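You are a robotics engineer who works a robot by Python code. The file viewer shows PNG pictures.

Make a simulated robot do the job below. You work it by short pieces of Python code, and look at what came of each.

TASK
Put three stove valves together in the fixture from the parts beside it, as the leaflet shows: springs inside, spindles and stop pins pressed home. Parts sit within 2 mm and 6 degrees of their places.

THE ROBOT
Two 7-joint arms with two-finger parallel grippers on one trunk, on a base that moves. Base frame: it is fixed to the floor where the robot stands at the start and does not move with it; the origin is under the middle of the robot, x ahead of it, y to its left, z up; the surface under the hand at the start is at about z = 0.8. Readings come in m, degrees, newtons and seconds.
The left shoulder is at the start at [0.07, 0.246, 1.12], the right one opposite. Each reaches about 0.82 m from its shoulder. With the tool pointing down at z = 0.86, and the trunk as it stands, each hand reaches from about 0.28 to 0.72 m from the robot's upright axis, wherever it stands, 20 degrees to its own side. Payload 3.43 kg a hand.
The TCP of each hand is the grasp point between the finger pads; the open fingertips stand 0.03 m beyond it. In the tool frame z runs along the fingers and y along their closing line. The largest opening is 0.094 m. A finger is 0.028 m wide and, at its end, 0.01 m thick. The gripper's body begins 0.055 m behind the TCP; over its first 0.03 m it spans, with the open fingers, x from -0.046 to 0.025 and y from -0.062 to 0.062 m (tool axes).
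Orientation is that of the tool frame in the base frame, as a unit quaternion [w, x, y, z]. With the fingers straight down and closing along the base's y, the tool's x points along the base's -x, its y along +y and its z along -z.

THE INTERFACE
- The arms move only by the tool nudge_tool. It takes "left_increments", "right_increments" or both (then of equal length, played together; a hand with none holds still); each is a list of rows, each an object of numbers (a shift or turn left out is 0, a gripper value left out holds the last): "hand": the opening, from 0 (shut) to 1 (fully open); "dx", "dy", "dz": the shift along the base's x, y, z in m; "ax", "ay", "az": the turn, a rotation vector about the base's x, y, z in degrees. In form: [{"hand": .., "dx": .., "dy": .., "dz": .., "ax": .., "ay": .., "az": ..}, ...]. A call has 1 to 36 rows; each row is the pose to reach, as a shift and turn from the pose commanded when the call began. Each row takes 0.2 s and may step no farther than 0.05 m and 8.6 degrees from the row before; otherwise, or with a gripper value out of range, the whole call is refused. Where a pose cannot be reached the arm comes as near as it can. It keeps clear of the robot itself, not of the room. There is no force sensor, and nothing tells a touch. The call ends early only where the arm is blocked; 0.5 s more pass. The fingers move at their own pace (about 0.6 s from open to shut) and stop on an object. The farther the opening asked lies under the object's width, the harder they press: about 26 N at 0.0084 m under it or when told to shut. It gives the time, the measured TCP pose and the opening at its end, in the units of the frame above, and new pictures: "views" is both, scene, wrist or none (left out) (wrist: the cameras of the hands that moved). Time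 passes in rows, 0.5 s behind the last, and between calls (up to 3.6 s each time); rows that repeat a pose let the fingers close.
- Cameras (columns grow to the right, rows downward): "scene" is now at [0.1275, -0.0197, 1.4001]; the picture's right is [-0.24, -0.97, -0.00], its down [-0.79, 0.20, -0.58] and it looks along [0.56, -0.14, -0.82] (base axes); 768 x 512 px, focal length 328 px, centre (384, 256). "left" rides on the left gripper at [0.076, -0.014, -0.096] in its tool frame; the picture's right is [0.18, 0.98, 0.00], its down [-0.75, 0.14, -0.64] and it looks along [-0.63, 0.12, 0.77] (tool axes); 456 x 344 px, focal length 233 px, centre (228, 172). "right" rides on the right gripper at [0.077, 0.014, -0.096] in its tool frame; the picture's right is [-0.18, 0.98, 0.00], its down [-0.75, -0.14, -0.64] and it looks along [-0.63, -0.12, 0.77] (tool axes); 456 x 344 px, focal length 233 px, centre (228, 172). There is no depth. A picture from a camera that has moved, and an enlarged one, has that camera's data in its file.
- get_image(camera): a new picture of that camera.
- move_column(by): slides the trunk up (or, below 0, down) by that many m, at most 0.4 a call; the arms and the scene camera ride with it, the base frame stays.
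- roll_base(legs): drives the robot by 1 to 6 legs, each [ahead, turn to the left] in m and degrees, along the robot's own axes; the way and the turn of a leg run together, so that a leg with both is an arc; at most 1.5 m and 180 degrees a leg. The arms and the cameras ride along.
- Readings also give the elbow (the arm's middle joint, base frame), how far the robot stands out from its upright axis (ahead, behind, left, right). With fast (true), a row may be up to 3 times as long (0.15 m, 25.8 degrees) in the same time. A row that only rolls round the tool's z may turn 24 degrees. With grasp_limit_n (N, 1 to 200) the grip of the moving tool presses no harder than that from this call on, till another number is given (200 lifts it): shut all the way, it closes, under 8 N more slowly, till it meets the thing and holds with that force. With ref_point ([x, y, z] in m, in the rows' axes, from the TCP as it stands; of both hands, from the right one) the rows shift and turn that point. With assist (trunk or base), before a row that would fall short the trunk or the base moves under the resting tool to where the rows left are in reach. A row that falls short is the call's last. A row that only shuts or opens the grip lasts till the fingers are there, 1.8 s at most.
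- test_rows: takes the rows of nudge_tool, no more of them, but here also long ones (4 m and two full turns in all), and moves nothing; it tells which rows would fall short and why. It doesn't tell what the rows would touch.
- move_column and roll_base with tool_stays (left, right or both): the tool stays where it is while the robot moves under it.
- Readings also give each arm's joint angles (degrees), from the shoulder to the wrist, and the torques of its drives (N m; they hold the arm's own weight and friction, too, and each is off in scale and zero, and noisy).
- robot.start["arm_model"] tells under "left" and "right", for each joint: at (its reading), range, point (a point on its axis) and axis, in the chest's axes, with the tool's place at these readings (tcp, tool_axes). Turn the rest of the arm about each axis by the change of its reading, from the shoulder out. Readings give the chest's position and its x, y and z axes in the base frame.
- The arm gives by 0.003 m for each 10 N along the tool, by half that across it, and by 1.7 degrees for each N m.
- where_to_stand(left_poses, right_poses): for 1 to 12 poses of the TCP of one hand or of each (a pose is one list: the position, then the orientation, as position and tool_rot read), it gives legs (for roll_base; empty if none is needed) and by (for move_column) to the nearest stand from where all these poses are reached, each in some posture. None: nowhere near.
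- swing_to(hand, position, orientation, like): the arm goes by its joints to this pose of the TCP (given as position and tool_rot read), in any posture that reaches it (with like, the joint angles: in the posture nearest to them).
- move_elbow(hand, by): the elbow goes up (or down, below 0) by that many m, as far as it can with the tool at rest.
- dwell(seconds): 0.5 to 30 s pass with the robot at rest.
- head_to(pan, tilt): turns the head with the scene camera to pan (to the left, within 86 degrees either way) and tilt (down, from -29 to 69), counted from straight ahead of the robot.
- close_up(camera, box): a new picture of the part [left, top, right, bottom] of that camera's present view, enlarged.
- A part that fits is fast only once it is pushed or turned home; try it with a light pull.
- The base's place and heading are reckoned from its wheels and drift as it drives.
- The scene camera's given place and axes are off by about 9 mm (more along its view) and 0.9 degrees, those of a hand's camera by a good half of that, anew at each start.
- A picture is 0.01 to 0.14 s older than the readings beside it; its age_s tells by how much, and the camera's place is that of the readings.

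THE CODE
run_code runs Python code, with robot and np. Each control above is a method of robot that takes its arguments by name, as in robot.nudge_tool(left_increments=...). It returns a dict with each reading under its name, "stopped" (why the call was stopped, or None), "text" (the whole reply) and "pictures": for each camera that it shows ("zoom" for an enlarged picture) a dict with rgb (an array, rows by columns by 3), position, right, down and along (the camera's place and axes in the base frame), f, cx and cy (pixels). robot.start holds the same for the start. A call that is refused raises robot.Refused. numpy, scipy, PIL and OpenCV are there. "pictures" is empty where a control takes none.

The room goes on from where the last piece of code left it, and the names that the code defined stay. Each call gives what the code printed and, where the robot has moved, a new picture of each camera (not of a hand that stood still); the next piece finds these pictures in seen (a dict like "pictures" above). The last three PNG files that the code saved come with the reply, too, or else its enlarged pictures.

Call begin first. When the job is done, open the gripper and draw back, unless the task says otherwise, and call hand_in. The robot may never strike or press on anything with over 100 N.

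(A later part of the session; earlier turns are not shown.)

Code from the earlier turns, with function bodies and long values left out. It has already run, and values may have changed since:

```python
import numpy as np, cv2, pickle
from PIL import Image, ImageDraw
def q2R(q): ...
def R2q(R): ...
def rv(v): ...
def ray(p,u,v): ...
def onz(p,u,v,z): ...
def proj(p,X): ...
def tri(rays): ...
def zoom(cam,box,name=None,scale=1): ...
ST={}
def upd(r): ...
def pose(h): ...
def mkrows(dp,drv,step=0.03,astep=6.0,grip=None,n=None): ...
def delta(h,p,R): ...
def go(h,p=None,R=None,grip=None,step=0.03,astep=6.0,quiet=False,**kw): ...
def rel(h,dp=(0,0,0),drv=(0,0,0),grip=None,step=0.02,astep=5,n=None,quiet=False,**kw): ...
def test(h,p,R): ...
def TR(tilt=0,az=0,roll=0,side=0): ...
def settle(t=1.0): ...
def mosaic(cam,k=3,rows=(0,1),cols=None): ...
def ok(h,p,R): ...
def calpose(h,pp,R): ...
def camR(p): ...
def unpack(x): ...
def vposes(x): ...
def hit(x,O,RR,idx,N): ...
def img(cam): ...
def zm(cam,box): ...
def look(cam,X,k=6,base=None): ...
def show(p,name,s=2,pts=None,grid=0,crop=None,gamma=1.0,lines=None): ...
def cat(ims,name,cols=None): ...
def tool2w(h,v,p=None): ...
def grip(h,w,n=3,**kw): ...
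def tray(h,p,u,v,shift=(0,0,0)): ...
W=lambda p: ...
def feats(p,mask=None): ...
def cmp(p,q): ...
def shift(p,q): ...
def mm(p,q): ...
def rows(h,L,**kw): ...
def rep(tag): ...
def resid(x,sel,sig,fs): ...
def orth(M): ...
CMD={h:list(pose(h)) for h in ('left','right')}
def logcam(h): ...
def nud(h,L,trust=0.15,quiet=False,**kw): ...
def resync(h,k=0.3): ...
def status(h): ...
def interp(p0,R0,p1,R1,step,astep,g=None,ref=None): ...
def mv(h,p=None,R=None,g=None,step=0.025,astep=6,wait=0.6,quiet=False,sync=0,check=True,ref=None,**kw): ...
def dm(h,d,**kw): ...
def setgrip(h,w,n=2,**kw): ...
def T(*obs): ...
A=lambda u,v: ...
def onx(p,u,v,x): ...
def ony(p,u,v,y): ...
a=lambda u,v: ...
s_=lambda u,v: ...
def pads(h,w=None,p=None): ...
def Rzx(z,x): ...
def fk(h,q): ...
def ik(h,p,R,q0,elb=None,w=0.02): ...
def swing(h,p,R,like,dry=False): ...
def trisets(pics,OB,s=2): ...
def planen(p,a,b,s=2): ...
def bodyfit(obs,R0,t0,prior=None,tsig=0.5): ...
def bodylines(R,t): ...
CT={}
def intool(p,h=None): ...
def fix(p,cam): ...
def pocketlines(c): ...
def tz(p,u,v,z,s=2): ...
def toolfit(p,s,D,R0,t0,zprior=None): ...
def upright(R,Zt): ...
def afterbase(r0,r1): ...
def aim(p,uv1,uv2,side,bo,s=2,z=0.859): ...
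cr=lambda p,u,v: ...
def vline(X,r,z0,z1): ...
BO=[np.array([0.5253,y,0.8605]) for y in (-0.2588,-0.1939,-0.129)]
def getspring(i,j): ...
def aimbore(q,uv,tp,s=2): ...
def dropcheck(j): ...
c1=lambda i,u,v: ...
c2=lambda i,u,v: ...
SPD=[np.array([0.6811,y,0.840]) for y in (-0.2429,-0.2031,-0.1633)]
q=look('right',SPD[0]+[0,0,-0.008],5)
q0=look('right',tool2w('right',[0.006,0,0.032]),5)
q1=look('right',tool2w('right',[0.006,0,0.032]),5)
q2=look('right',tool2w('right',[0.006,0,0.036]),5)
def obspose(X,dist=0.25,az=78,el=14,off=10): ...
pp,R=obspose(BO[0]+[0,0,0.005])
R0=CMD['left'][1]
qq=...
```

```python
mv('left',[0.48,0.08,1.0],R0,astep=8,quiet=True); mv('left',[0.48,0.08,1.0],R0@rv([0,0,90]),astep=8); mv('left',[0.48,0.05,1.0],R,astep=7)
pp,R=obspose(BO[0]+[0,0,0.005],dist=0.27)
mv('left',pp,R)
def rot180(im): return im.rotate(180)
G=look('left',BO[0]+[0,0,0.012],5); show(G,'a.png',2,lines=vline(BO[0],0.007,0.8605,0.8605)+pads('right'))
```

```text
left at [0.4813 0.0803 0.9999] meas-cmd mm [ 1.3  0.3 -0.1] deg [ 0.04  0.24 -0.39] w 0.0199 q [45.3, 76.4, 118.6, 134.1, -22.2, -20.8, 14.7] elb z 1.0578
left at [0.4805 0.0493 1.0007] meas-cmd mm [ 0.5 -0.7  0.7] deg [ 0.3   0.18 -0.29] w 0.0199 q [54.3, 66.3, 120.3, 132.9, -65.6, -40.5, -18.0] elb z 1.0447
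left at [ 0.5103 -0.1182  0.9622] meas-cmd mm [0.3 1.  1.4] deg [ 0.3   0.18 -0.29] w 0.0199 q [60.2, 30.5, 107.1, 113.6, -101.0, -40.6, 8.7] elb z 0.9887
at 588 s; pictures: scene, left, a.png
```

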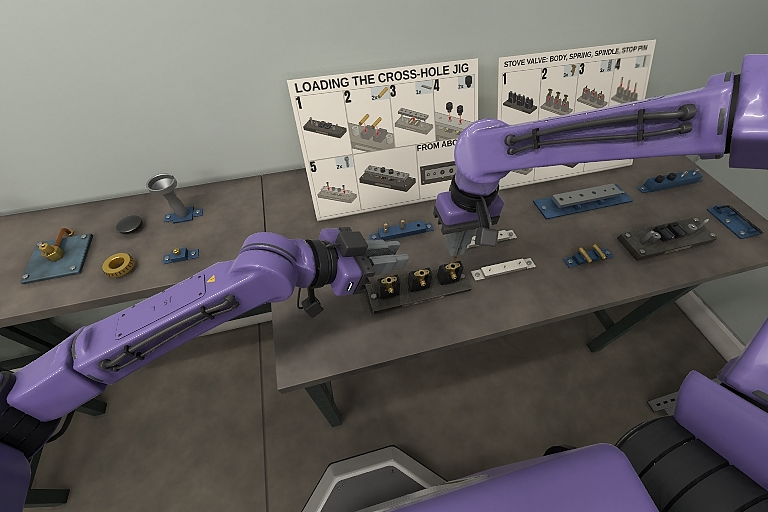

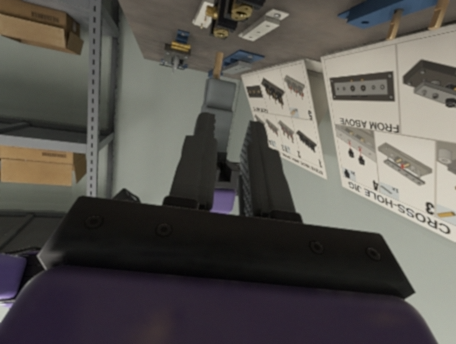

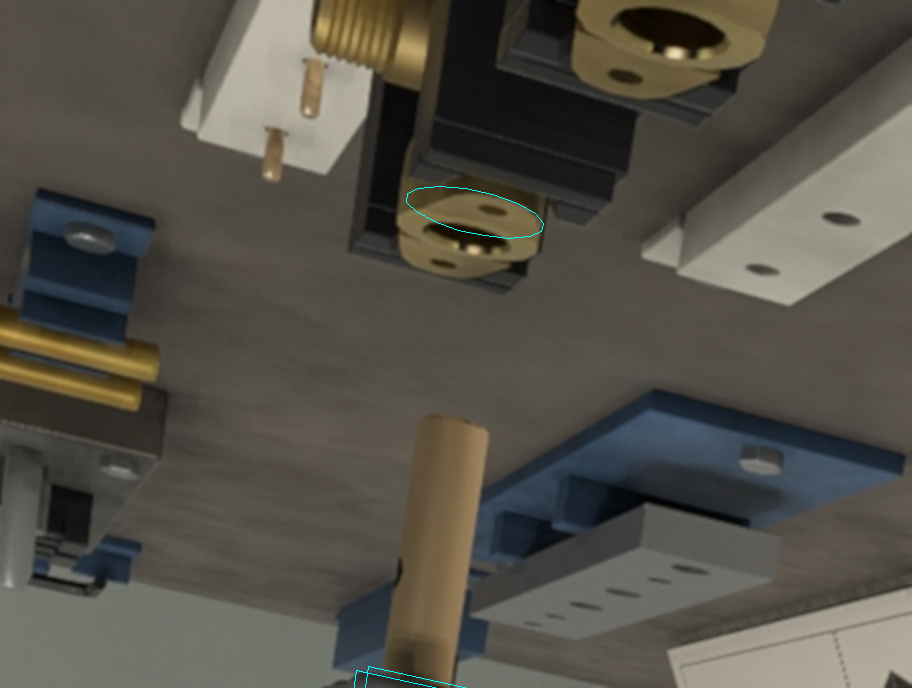

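```python
def ortho(p,X0,e1,e2,ext=(-15,15,-12,12),ppm=22,gamma=0.8,grid=True,marks=None):
    """e1: image right, e2: image up; coordinates in mm from X0"""
    e1=np.array(e1,float);e2=np.array(e2,float)
    a=ext[0]+(np.arange(int((ext[1]-ext[0])*ppm))+.5)/ppm; b=ext[3]-(np.arange(int((ext[3]-ext[2])*ppm))+.5)/ppm
    A,B=np.meshgrid(a,b); Pw=np.array(X0)+(A[...,None]*e1+B[...,None]*e2)*1e-3-p['position']
    z=Pw@p['along']; u=p['cx']+p['f']*(Pw@p['right'])/z-.5; v=p['cy']+p['f']*(Pw@p['down'])/z-.5
    im=cv2.remap(p['rgb'],u.astype(np.float32),v.astype(np.float32),cv2.INTER_CUBIC)
    im=Image.fromarray((255*(im/255.)**gamma).astype(np.uint8)); d=ImageDraw.Draw(im)
    px=lambda a,b:((a-ext[0])*ppm,(ext[3]-b)*ppm)
    if grid:
        for t in range(int(np.ceil(ext[0])),int(ext[1])+1):
            x,_=px(t,0); d.line([x,0,x,10 if t%5==0 else 4],fill=(255,255,0))
            if t%5==0: d.text((x+2,10),str(t),fill=(255,255,0))
        for t in range(int(np.ceil(ext[2])),int(ext[3])+1):
            _,y=px(0,t); d.line([0,y,10 if t%5==0 else 4,y],fill=(255,255,0))
            if t%5==0: d.text((12,y-5),str(t),fill=(255,255,0))
    for a,b in (marks or []):
        x,y=px(a,b); d.line([x-6,y,x+6,y],fill=(255,0,0)); d.line([x,y-6,x,y+6],fill=(255,0,0))
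    return im
def side(j,ext=(-15,15,-8,22),ppm=22,k=6,marks=[(0,0)]):
    G=look('left',BO[j]+[(ext[0]+ext[1])/2000,0,(ext[2]+ext[3])/2000],k); return G,ortho(G,BO[j],[1,0,0],[0,0,1],ext,ppm,marks=marks)
mv('right',BO[0]+[0.0058,0,0.063],step=0.004)
G,im=side(0); q=look('right',tool2w('right',[0.006,0,0.052]),6)
cat([im,show(q,None,1.9,gamma=0.7)],'a.png')
```

```text
right at [ 0.5326 -0.2574  0.9237] meas-cmd mm [1.5 1.4 0.2] deg [-0.11 -0.    0.  ] w 0.0059 q [144.7, 39.8, 23.3, 114.0, -40.2, -66.4, 58.3] elb z 1.2852
at 590 s; pictures: scene, right, a.png
```

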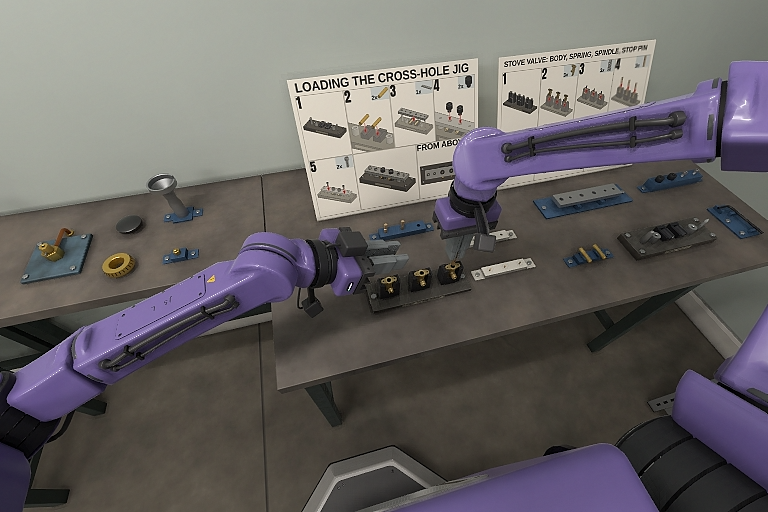

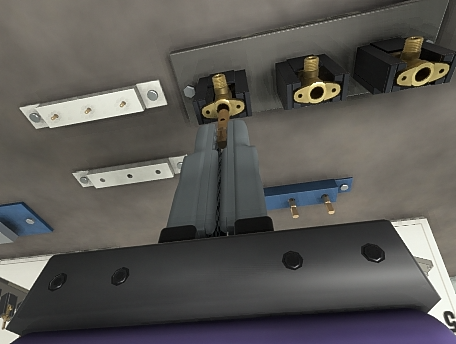

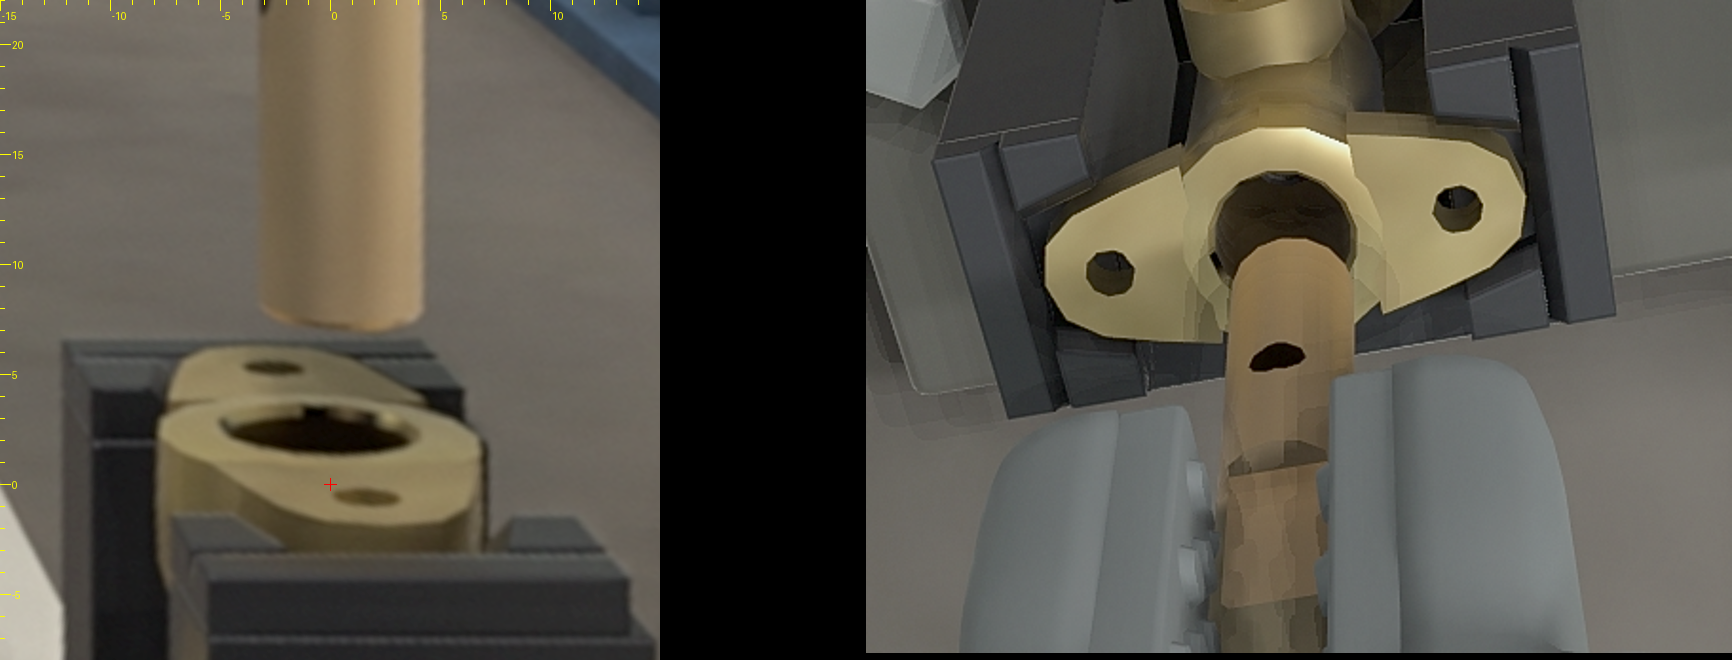

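```python
def both(j,name='a.png',zt=0.052,ext=(-15,15,-8,22)):
    G,im=side(j,ext); q=look('right',tool2w('right',[0.006,0,zt]),6)
    cat([im,show(q,None,1.9,gamma=0.7,crop=(50,0,406,344))],name); return G,q
dm('right',[-1.0,-0.3,-4],step=0.002)
G,q=both(0)
```

```text
right at [ 0.5312 -0.2583  0.9183] meas-cmd mm [ 1.1  0.8 -1.2] deg [-0.11 -0.    0.  ] w 0.0059 q [144.4, 39.9, 22.9, 114.4, -40.9, -65.6, 58.3] elb z 1.2841
at 592 s; pictures: scene, right, a.png
```

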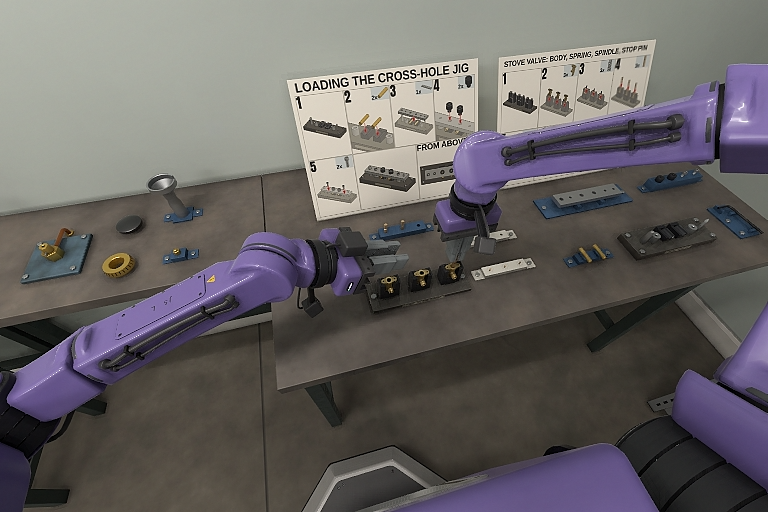

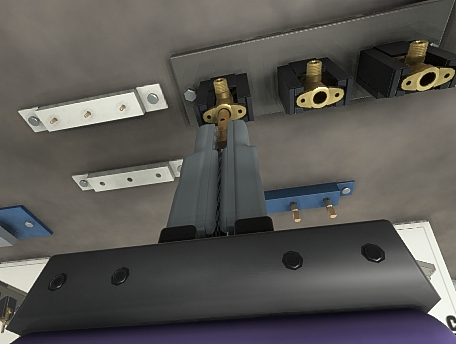

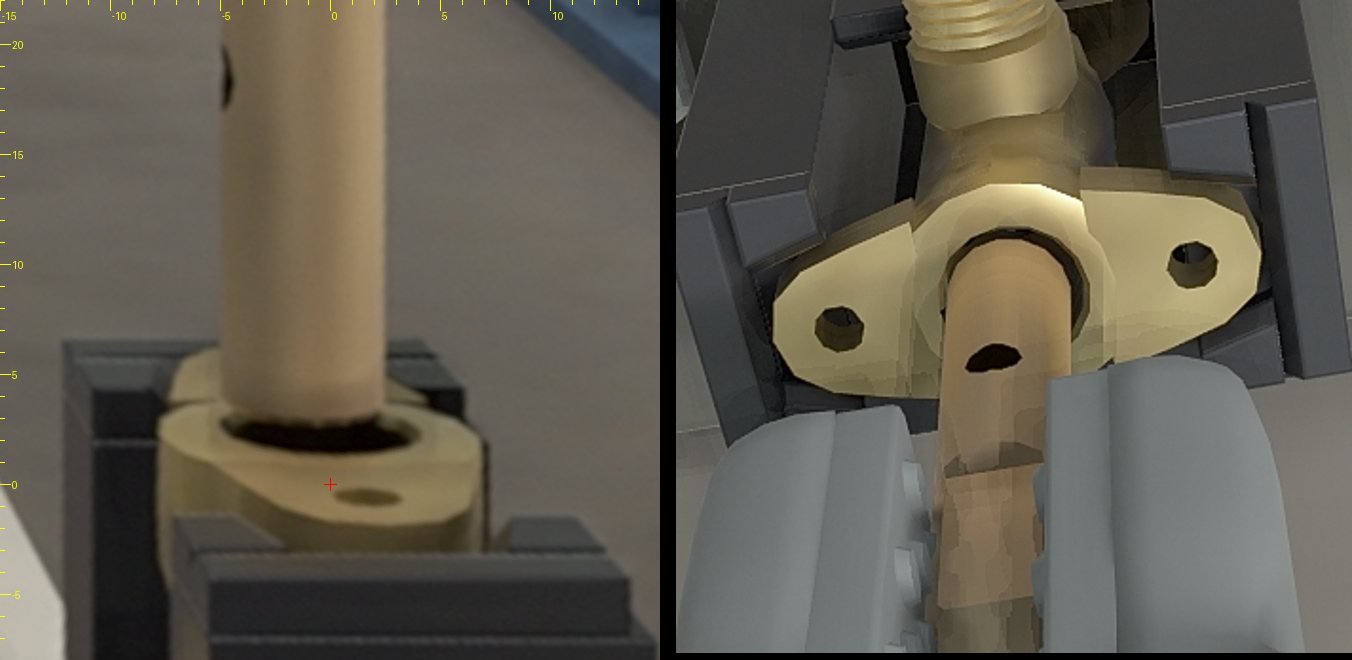

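```python
dm('right',[0.5,0.3,-1],step=0.002,quiet=True)
dm('right',[0,0,-4],step=0.001)
G,q=both(0); print(ST['right_joint torques'])
```

```text
right at [ 0.5302 -0.2589  0.9145] meas-cmd mm [-0.4 -0.1  0. ] deg [-0.11 -0.    0.  ] w 0.0059 q [143.8, 39.8, 22.8, 114.3, -41.5, -64.9, 58.2] elb z 1.2852
[17.94, -2.87, 6.37, -5.05, 0.04, -0.09, -0.03]
at 595 s; pictures: scene, right, a.png
```

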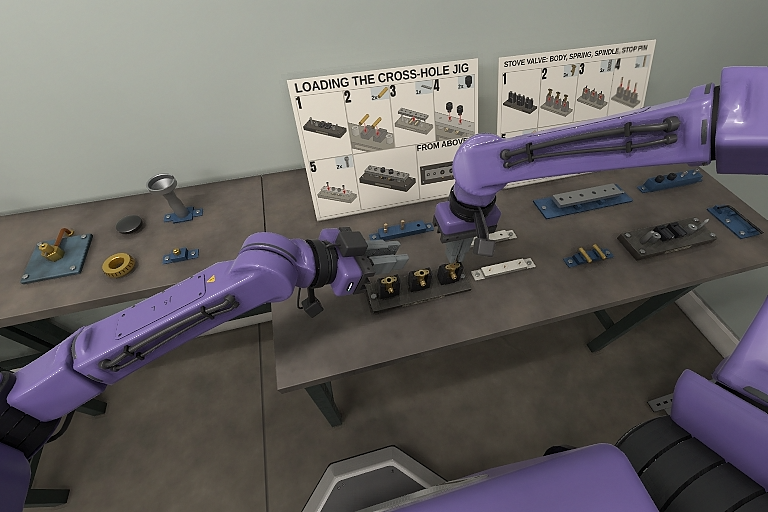

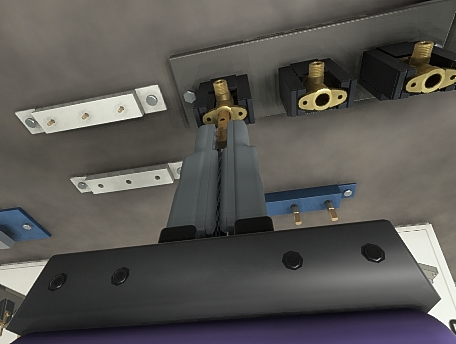

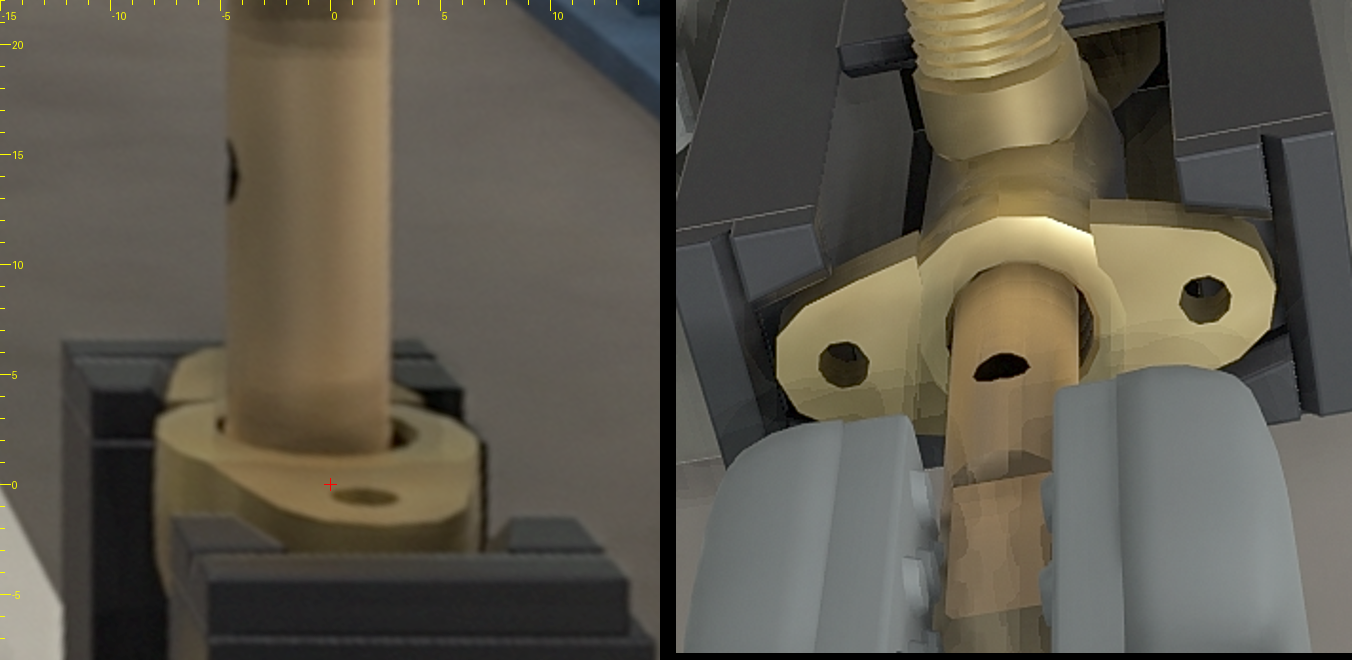

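```python
def jac(h):
    q=np.array(ST[h+'_joint angles']); P=fk(h,q)[0]; J=[]
    for i in range(7):
        d=np.zeros(7); d[i]=0.1; J.append((fk(h,q+d)[0]-P)/np.radians(0.1))
    return np.array(J)
def tq(h,n=3):
    t=[]
    for i in range(n): settle(0.5); t.append(ST[h+'_joint torques'])
    return np.mean(t,0)
def force(h,t0,n=2):
    t=tq(h,n); return np.linalg.lstsq(jac(h),t-t0,rcond=None)[0].round(1)
t0=tq('right'); ims=[]
for i in range(3):
    dm('right',[0.1,0.1,-3],step=0.001); print('F',force('right',t0))
    ims.append(side(0,(-10,10,-3,22),20)[1])
cat(ims,'a.png')
```

```text
right at [ 0.5325 -0.2582  0.9122] meas-cmd mm [1.8 0.5 0.7] deg [-0.11 -0.    0.  ] w 0.0059 q [143.3, 39.6, 22.7, 114.2, -41.9, -64.4, 58.1] elb z 1.2836
F [-0.5 -0.1  0.1]
right at [ 0.5316 -0.2587  0.9078] meas-cmd mm [ 0.8 -0.1 -0.7] deg [-0.11 -0.11  0.  ] w 0.0059 q [142.6, 40.3, 23.3, 114.1, -42.7, -64.7, 58.7] elb z 1.2798
F [-1.3 -0.3  0.9]
right at [ 0.5314 -0.2566  0.9047] meas-cmd mm [ 0.5  1.9 -0.8] deg [-0.11 -0.11  0.  ] w 0.0059 q [142.3, 40.0, 23.3, 114.2, -43.0, -64.3, 58.8] elb z 1.2757
F [-1.  -0.1  0.8]
at 604 s; pictures: scene, right, a.png
```

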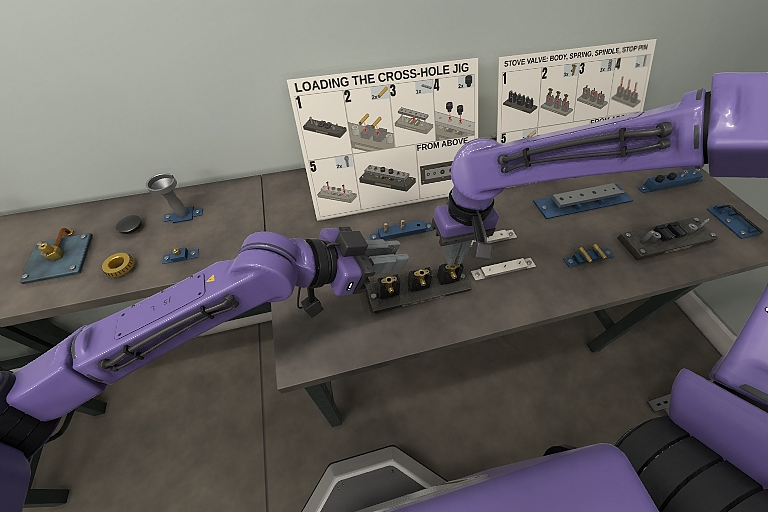

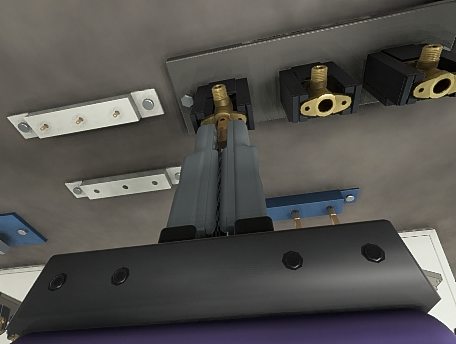

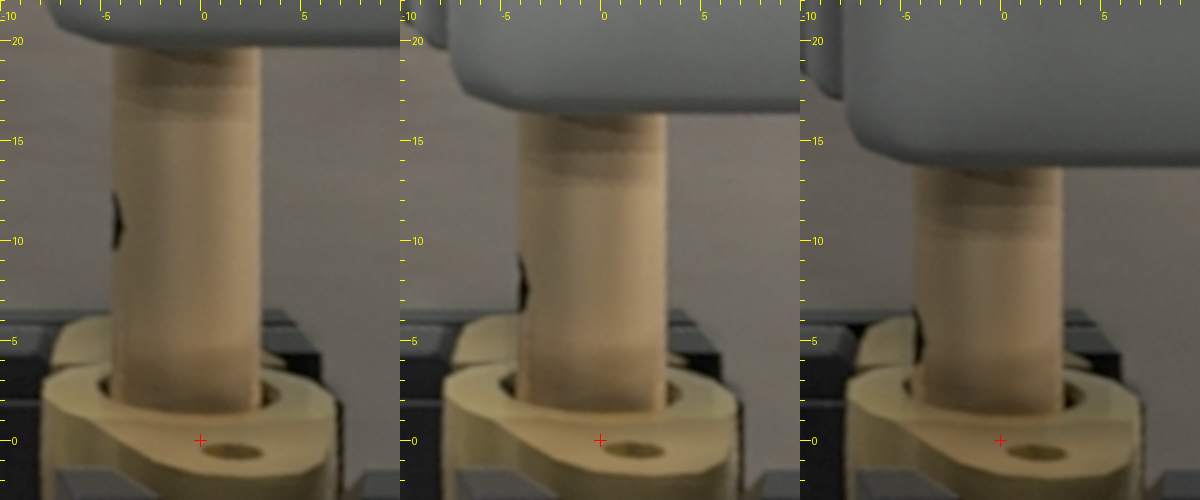

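```python
ims=[]
for i in range(4):
    dm('right',[0,0,-1.5],step=0.00075); F=force('right',t0); print('F',F)
    ims.append(side(0,(-8,8,-3,17),20)[1])
    if F[2]<-20: break
cat(ims,'a.png')
```

```text
right at [ 0.531  -0.2579  0.9035] meas-cmd mm [ 0.1  0.6 -0.5] deg [-0.11 -0.11  0.  ] w 0.0059 q [142.0, 40.0, 23.3, 114.1, -43.2, -64.0, 58.8] elb z 1.2766
F [-1.4  0.1 -0.3]
right at [ 0.5315 -0.2579  0.9052] meas-cmd mm [0.6 0.6 2.7] deg [-0.23 -0.23  0.  ] w 0.0059 q [142.1, 40.0, 23.3, 114.1, -43.2, -64.0, 58.7] elb z 1.2766
F [-1.1  1.4 -5.2]
right at [ 0.5315 -0.2578  0.9052] meas-cmd mm [0.6 0.7 4.2] deg [-0.23 -0.23  0.  ] w 0.0059 q [142.0, 39.9, 23.3, 113.9, -43.1, -64.0, 58.7] elb z 1.2762
F [  0.8   2.5 -12.6]
right at [ 0.5315 -0.2576  0.9051] meas-cmd mm [0.6 0.9 5.6] deg [-0.23 -0.23  0.  ] w 0.0059 q [141.9, 39.8, 23.3, 113.9, -43.1, -64.0, 58.6] elb z 1.2747
F [  1.5   4.  -16. ]
at 613 s; pictures: scene, a.png
```

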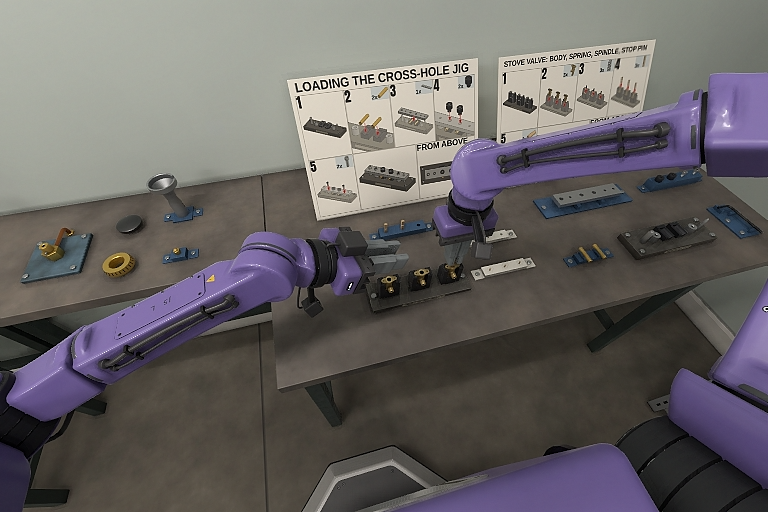

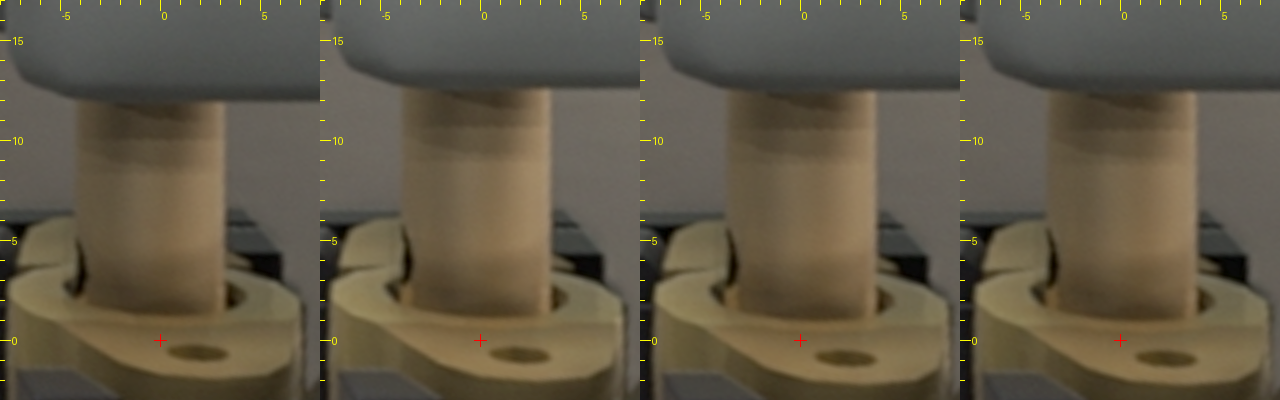

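```python
ims=[]
dm('right',[0,0,4.6],step=0.001); print('F',force('right',t0)); ims.append(side(0,(-8,8,-3,17),20)[1])
dm('right',[0,0,1.8],step=0.0006); print('F',force('right',t0)); ims.append(side(0,(-8,8,-3,17),20)[1])
cat(ims,'a.png')
```

```text
right at [ 0.5309 -0.2579  0.905 ] meas-cmd mm [0.  0.6 0.9] deg [-0.11 -0.11  0.  ] w 0.0059 q [142.2, 39.9, 23.2, 113.9, -43.0, -64.0, 58.5] elb z 1.2765
F [-0.6  0.8 -3.3]
right at [ 0.5312 -0.2579  0.9052] meas-cmd mm [ 0.3  0.6 -0.7] deg [-0.11 -0.11  0.  ] w 0.0059 q [142.5, 39.9, 23.1, 114.2, -42.9, -64.0, 58.6] elb z 1.2812
F [-1.2 -0.5  1.7]
at 618 s; pictures: scene, a.png
```

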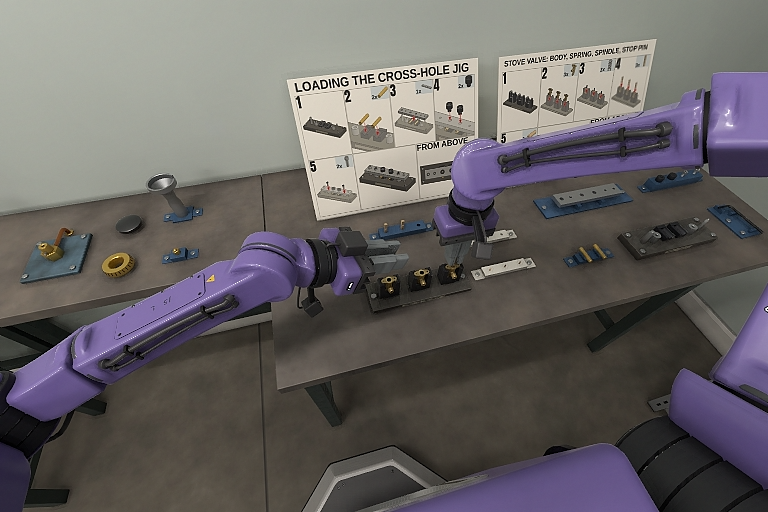

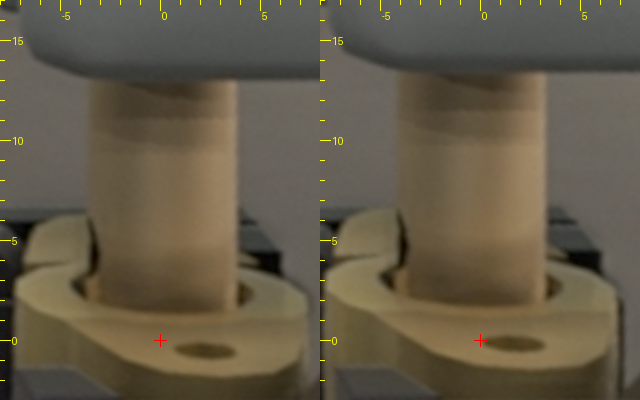

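```python
dm('right',[0,0,-1.5],step=0.00075)
setgrip('right',0.018,n=3); settle(0.5)
dm('right',[0,0,35],step=0.008)
G,im=side(0,(-15,15,-5,30),18); im.save('c.png')
def getspindle(i):
    mv('right',[0.62,-0.25,0.95],quiet=True)
    mv('right',SPD[i]+[0.0056,-0.0003,0.06],quiet=True); mv('right',SPD[i]+[0.0056,-0.0003,0.034],step=0.008)
    q=look('right',SPD[i]+[0,0,-0.008],5); show(q,'a.png',1.5,lines=vline(SPD[i],0.0035,0.8145,0.84)+pads('right',p=q)); return q
pp,R=obspose(BO[1]+[0,0,0.005],dist=0.27); mv('left',pp,R)
q=getspindle(1)
```

```text
right at [ 0.5315 -0.2581  0.9046] meas-cmd mm [0.6 0.4 0.2] deg [-0.11 -0.11  0.  ] w 0.0059 q [142.3, 39.8, 23.1, 114.0, -42.9, -63.9, 58.5] elb z 1.2769
right at [ 0.5303 -0.258   0.9387] meas-cmd mm [-0.6  0.5 -0.7] deg [-0.11 -0.11  0.  ] w 0.0181 q [147.1, 40.7, 23.6, 114.4, -38.3, -69.2, 58.7] elb z 1.2882
left at [ 0.5116 -0.0533  0.9612] meas-cmd mm [1.6 1.  0.4] deg [ 0.3   0.14 -0.07] w 0.0199 q [59.2, 43.0, 109.0, 119.8, -89.9, -38.3, -2.0] elb z 1.001
right at [ 0.6873 -0.2023  0.8744] meas-cmd mm [0.6 1.1 0.4] deg [-0.23 -0.11  0.  ] w 0.0181 q [114.0, 18.4, 36.0, 68.3, -26.7, -72.6, 47.3] elb z 1.2056
at 631 s; pictures: scene, right, left, c.png, a.png
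```

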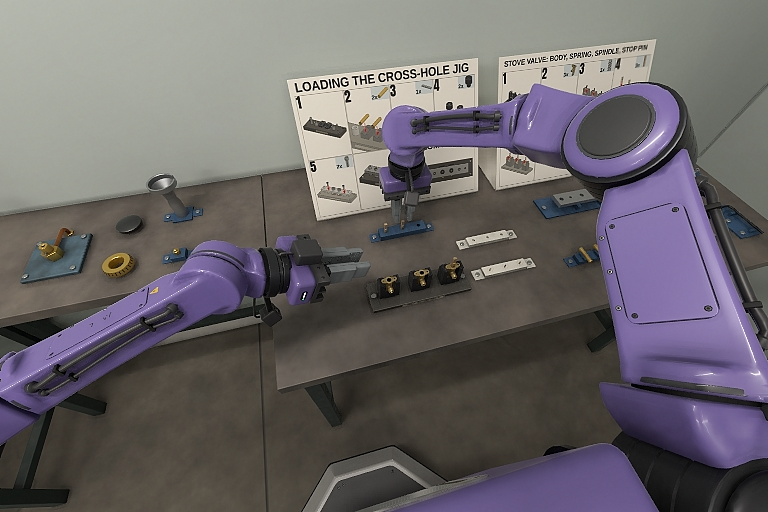

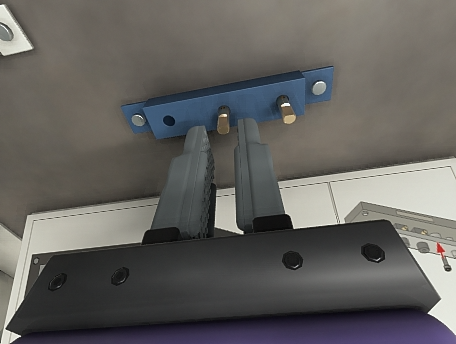

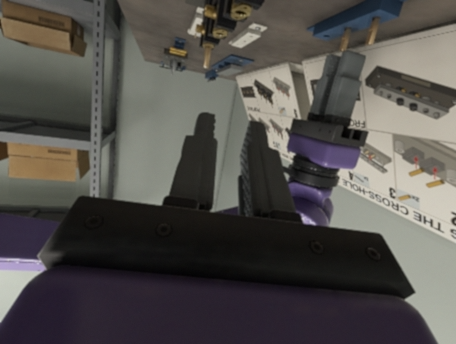

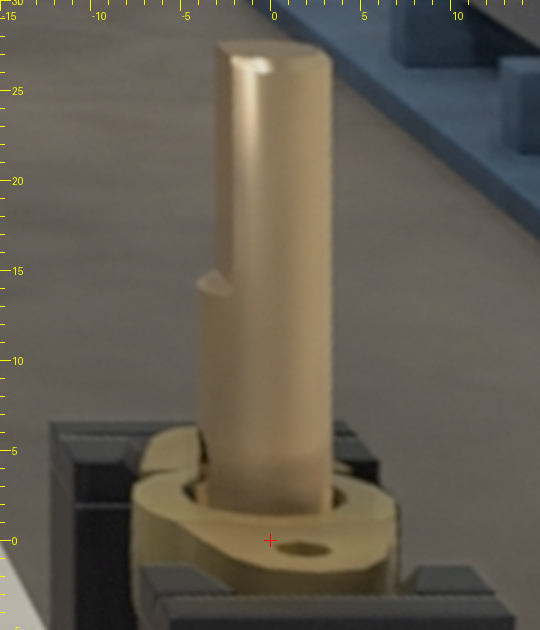

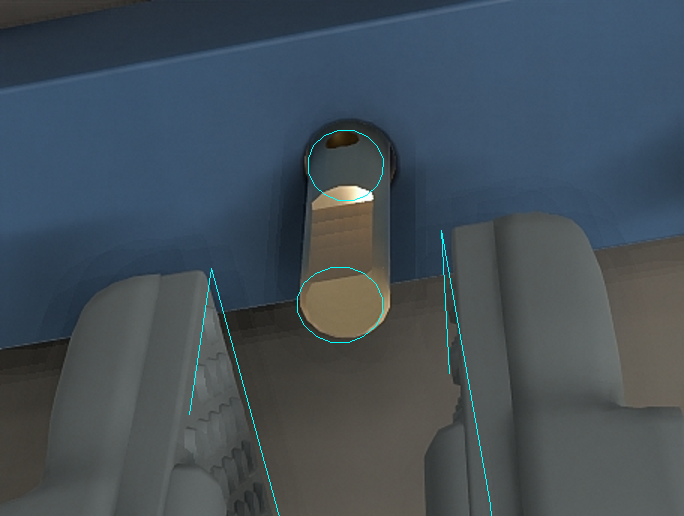

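```python
def takespindle(i,j,dy=0.0):
    mv('right',SPD[i]+[0.0056,dy,0.0195],g=0.012,step=0.004)
    print(setgrip('right',0.0,n=3,grasp_limit_n=40)); settle(0.8); print(ST['right_width'])
    dm('right',[0,0,22],step=0.003)
    assert ST['right_width']>0.0055
    mv('right',[0.675,BO[j][1]-0.02,0.945],quiet=True)
    mv('right',BO[j]+[0.0052,0,0.08],quiet=True)
    mv('right',BO[j]+[0.0052,0,0.0605],step=0.004)
    return both(j)
G,q=takespindle(1,1,0.0002)
```

```text
right at [ 0.6864 -0.2025  0.8584] meas-cmd mm [-0.3  0.4 -1.1] deg [-0.23 -0.    0.  ] w 0.0121 q [112.5, 18.0, 35.5, 68.0, -27.4, -70.8, 46.8] elb z 1.1995
0.0063
0.0063
right at [ 0.6863 -0.2025  0.88  ] meas-cmd mm [-0.4  0.4 -1.5] deg [-0.23 -0.    0.  ] w 0.0062 q [115.1, 18.3, 35.5, 68.7, -25.7, -73.0, 47.3] elb z 1.2113
right at [ 0.5307 -0.1937  0.921 ] meas-cmd mm [0.2 0.2 0. ] deg [-0.23 -0.    0.  ] w 0.0062 q [141.0, 30.4, 29.2, 113.5, -37.3, -62.6, 63.9] elb z 1.2967
at 643 s; pictures: scene, right, a.png
```

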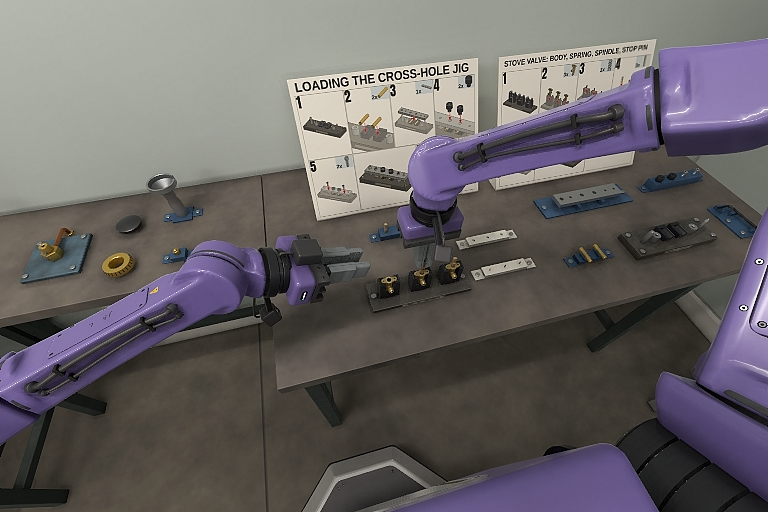

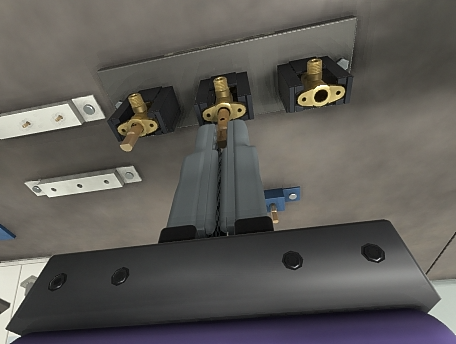

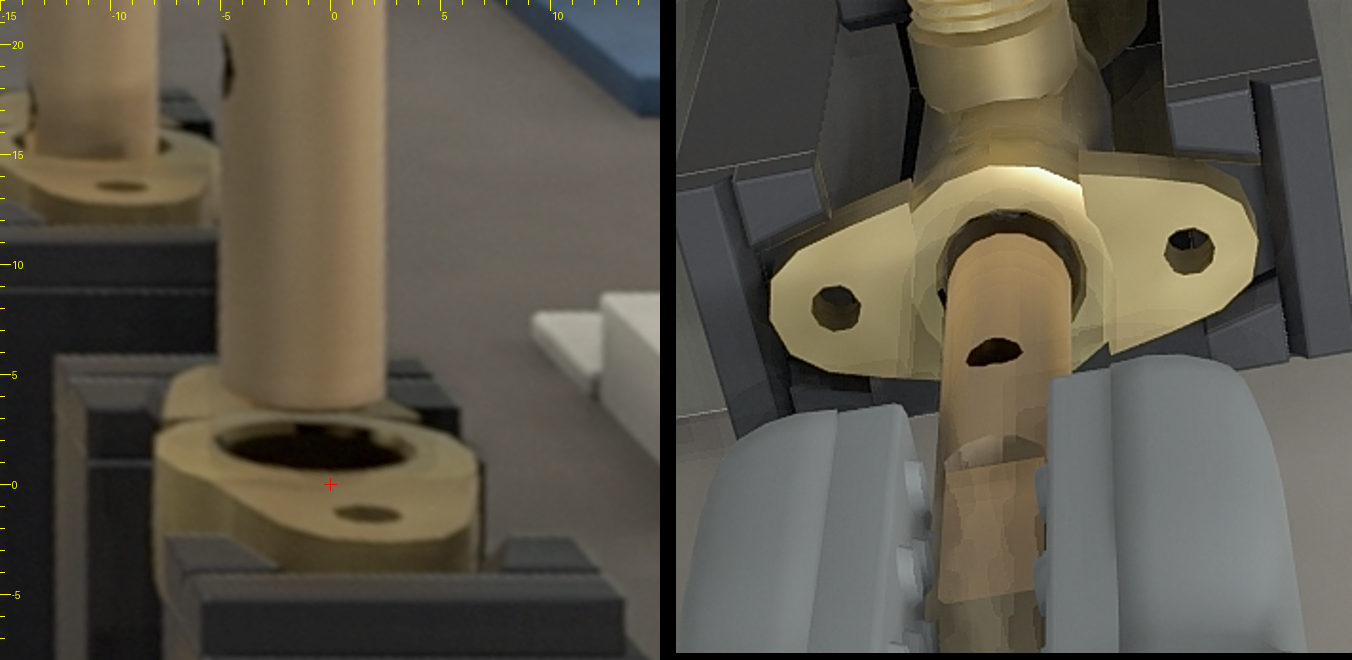

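```python
def seatspindle(j,dx,dy):
    global t0
    dm('right',[dx,dy,-1],step=0.002,quiet=True); t0=tq('right')
    dm('right',[0,0,-5],step=0.001,quiet=True); F=force('right',t0); print('F',F)
    ims=[side(j,(-8,8,-3,17),18)[1]]
    assert F[2]>-5
    dm('right',[0,0,-8.5],step=0.001,quiet=True); F=force('right',t0); print('F',F); ims.append(side(j,(-8,8,-3,17),18)[1])
    for i in range(6):
        if F[2]<-12: break
        dm('right',[0,0,-1.5],step=0.00075); F=force('right',t0); print('F',F)
    ims.append(side(j,(-8,8,-3,17),18)[1])
    up=(pose('right')[0][2]-CMD['right'][0][2])*1000
    dm('right',[0,0,-F[2]*0.3+2.0],step=0.001); print('F',force('right',t0)); ims.append(side(j,(-8,8,-3,17),18)[1])
    cat(ims,'a.png')
seatspindle(1,0.5,0.1)
```

```text
F [ 0.1  0.1 -0.2]
F [-0.8 -0.7  1.1]
right at [ 0.532  -0.1925  0.9043] meas-cmd mm [ 1.   1.3 -0.7] deg [-0.34 -0.11  0.  ] w 0.0062 q [139.1, 29.5, 28.5, 113.4, -39.2, -60.0, 63.8] elb z 1.2869
F [-0.8 -0.4  0.7]
right at [ 0.5312 -0.1943  0.9034] meas-cmd mm [ 0.2 -0.5 -0.1] deg [-0.34 -0.11  0.  ] w 0.0062 q [139.0, 29.4, 28.5, 113.3, -39.2, -59.9, 63.8] elb z 1.2921
F [-1.3  1.1 -5.9]
right at [ 0.5312 -0.1942  0.9034] meas-cmd mm [ 0.2 -0.4  1.4] deg [-0.34 -0.11  0.  ] w 0.0062 q [139.0, 29.4, 28.5, 113.2, -39.1, -60.0, 63.7] elb z 1.2921
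F [-0.7  0.9 -6.3]
right at [ 0.5312 -0.194   0.9033] meas-cmd mm [ 0.2 -0.2  2.8] deg [-0.34 -0.11  0.  ] w 0.0062 q [138.9, 29.3, 28.5, 113.0, -39.1, -59.9, 63.7] elb z 1.2914
F [  0.    3.  -15.8]
right at [ 0.5308 -0.193   0.9071] meas-cmd mm [-0.2  0.8 -0.1] deg [-0.23 -0.11  0.  ] w 0.0062 q [139.6, 29.5, 28.3, 113.5, -38.8, -60.1, 63.6] elb z 1.2909
F [-0.8  0.1 -0.1]
at 665 s; pictures: scene, right, a.png
```

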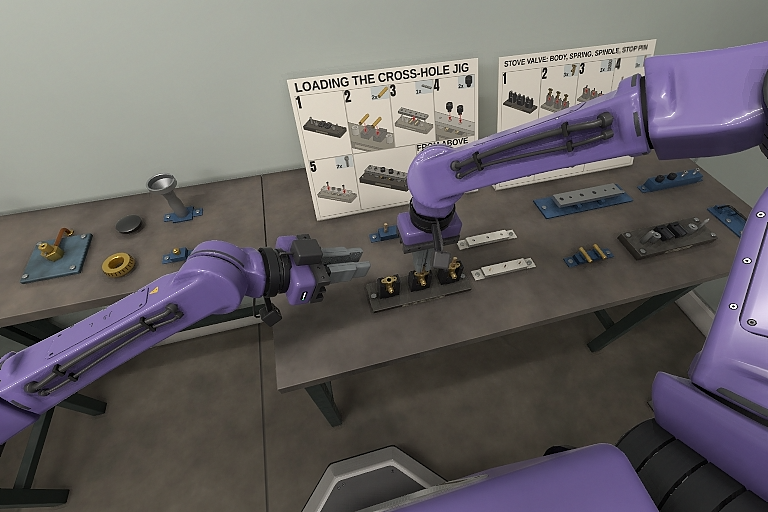

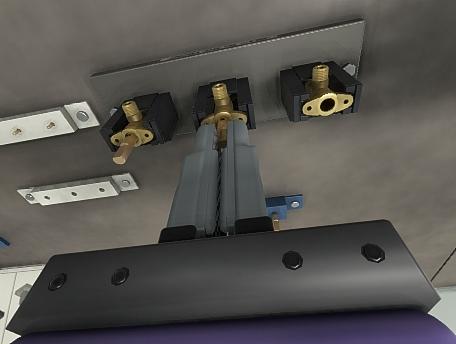

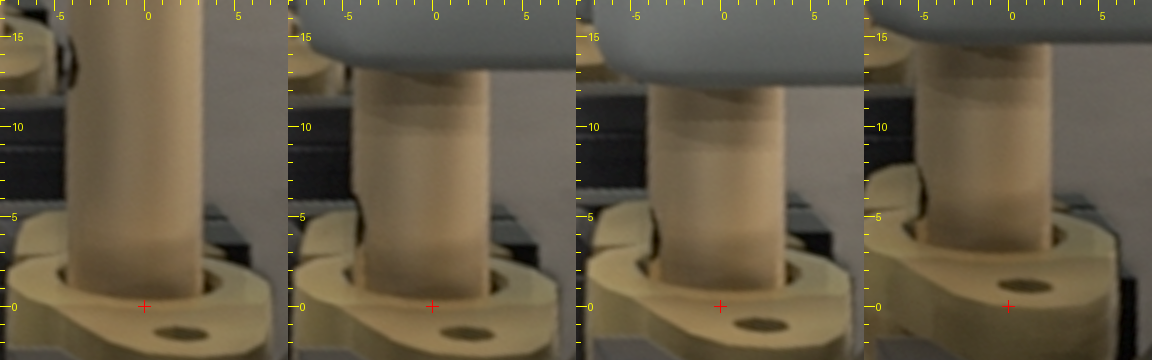

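```python
dm('right',[0.4,0,-3.2],step=0.0008); print('F',force('right',t0))
ims=[side(1,(-13,13,-6,28),16)[1]]
setgrip('right',0.018,n=3); settle(0.5)
dm('right',[0,0,35],step=0.008)
ims.append(side(1,(-13,13,-6,28),16)[1]); cat(ims,'c.png')
pp,R=obspose(BO[2]+[0,0,0.005],dist=0.27); mv('left',pp,R)
q=getspindle(2)
```

```text
right at [ 0.5308 -0.193   0.9048] meas-cmd mm [-0.6  0.8  0.8] deg [-0.23 -0.11  0.  ] w 0.0062 q [138.8, 29.9, 29.0, 113.2, -39.5, -60.6, 64.2] elb z 1.289
F [-0.2  0.7 -3.1]
right at [ 0.5304 -0.1938  0.9385] meas-cmd mm [-1.   0.  -0.5] deg [-0.23 -0.11  0.  ] w 0.0178 q [143.4, 30.7, 29.5, 113.3, -34.4, -65.3, 63.5] elb z 1.301
left at [0.5111 0.0124 0.962 ] meas-cmd mm [1.1 1.8 1.2] deg [ 0.3   0.18 -0.29] w 0.0199 q [54.6, 55.0, 114.5, 123.8, -74.6, -39.0, -16.9] elb z 1.0124
right at [ 0.6862 -0.1619  0.8726] meas-cmd mm [-0.5  1.7 -1.4] deg [-0.23 -0.11  0.  ] w 0.0178 q [112.9, 14.0, 37.7, 66.9, -26.0, -73.0, 51.0] elb z 1.1992
at 679 s; pictures: scene, right, left, c.png, a.png
```

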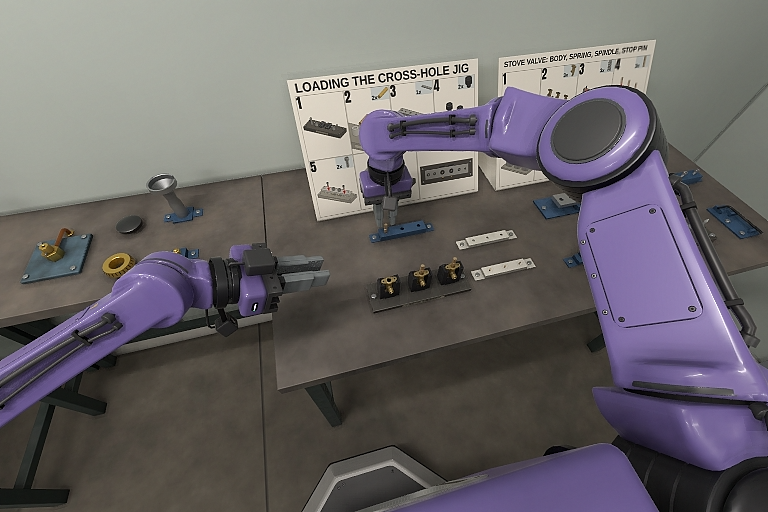

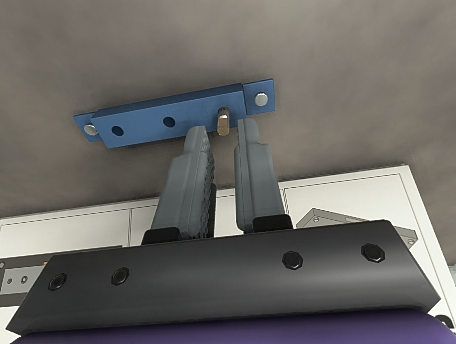

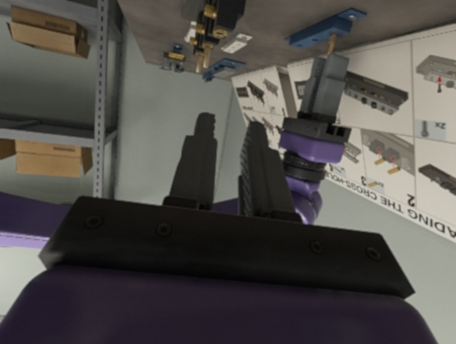

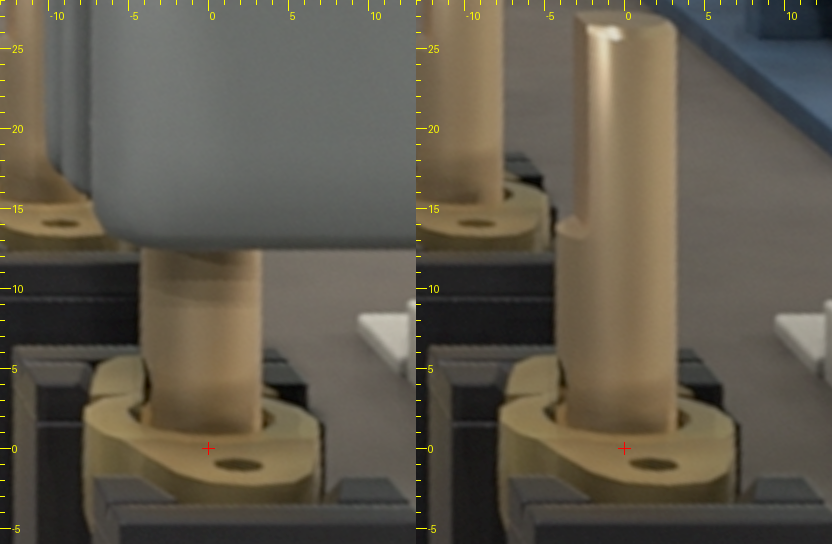

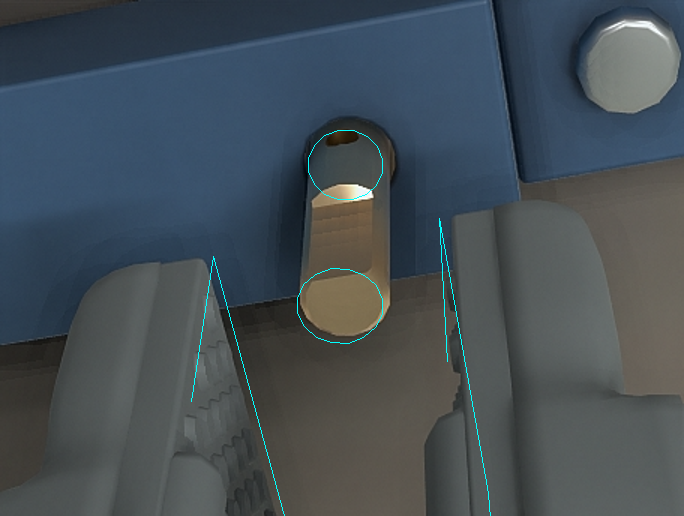

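```python
G,q=takespindle(2,2,0.0002)
```

```text
right at [ 0.6857 -0.1628  0.8599] meas-cmd mm [-1.   0.3  0.4] deg [-0.23 -0.    0.  ] w 0.012 q [111.4, 13.5, 37.1, 66.2, -26.7, -71.4, 50.3] elb z 1.1961
0.006
0.006
right at [ 0.6876 -0.1635  0.8814] meas-cmd mm [ 0.9 -0.4 -0.1] deg [-0.23 -0.    0.  ] w 0.006 q [113.9, 13.9, 37.2, 66.9, -25.0, -73.6, 50.7] elb z 1.2055
right at [ 0.5317 -0.1294  0.9206] meas-cmd mm [ 1.2 -0.4 -0.4] deg [-0.23 -0.    0.11] w 0.0059 q [138.2, 20.2, 34.5, 110.1, -32.6, -60.5, 68.1] elb z 1.3038
at 691 s; pictures: scene, right, a.png
```

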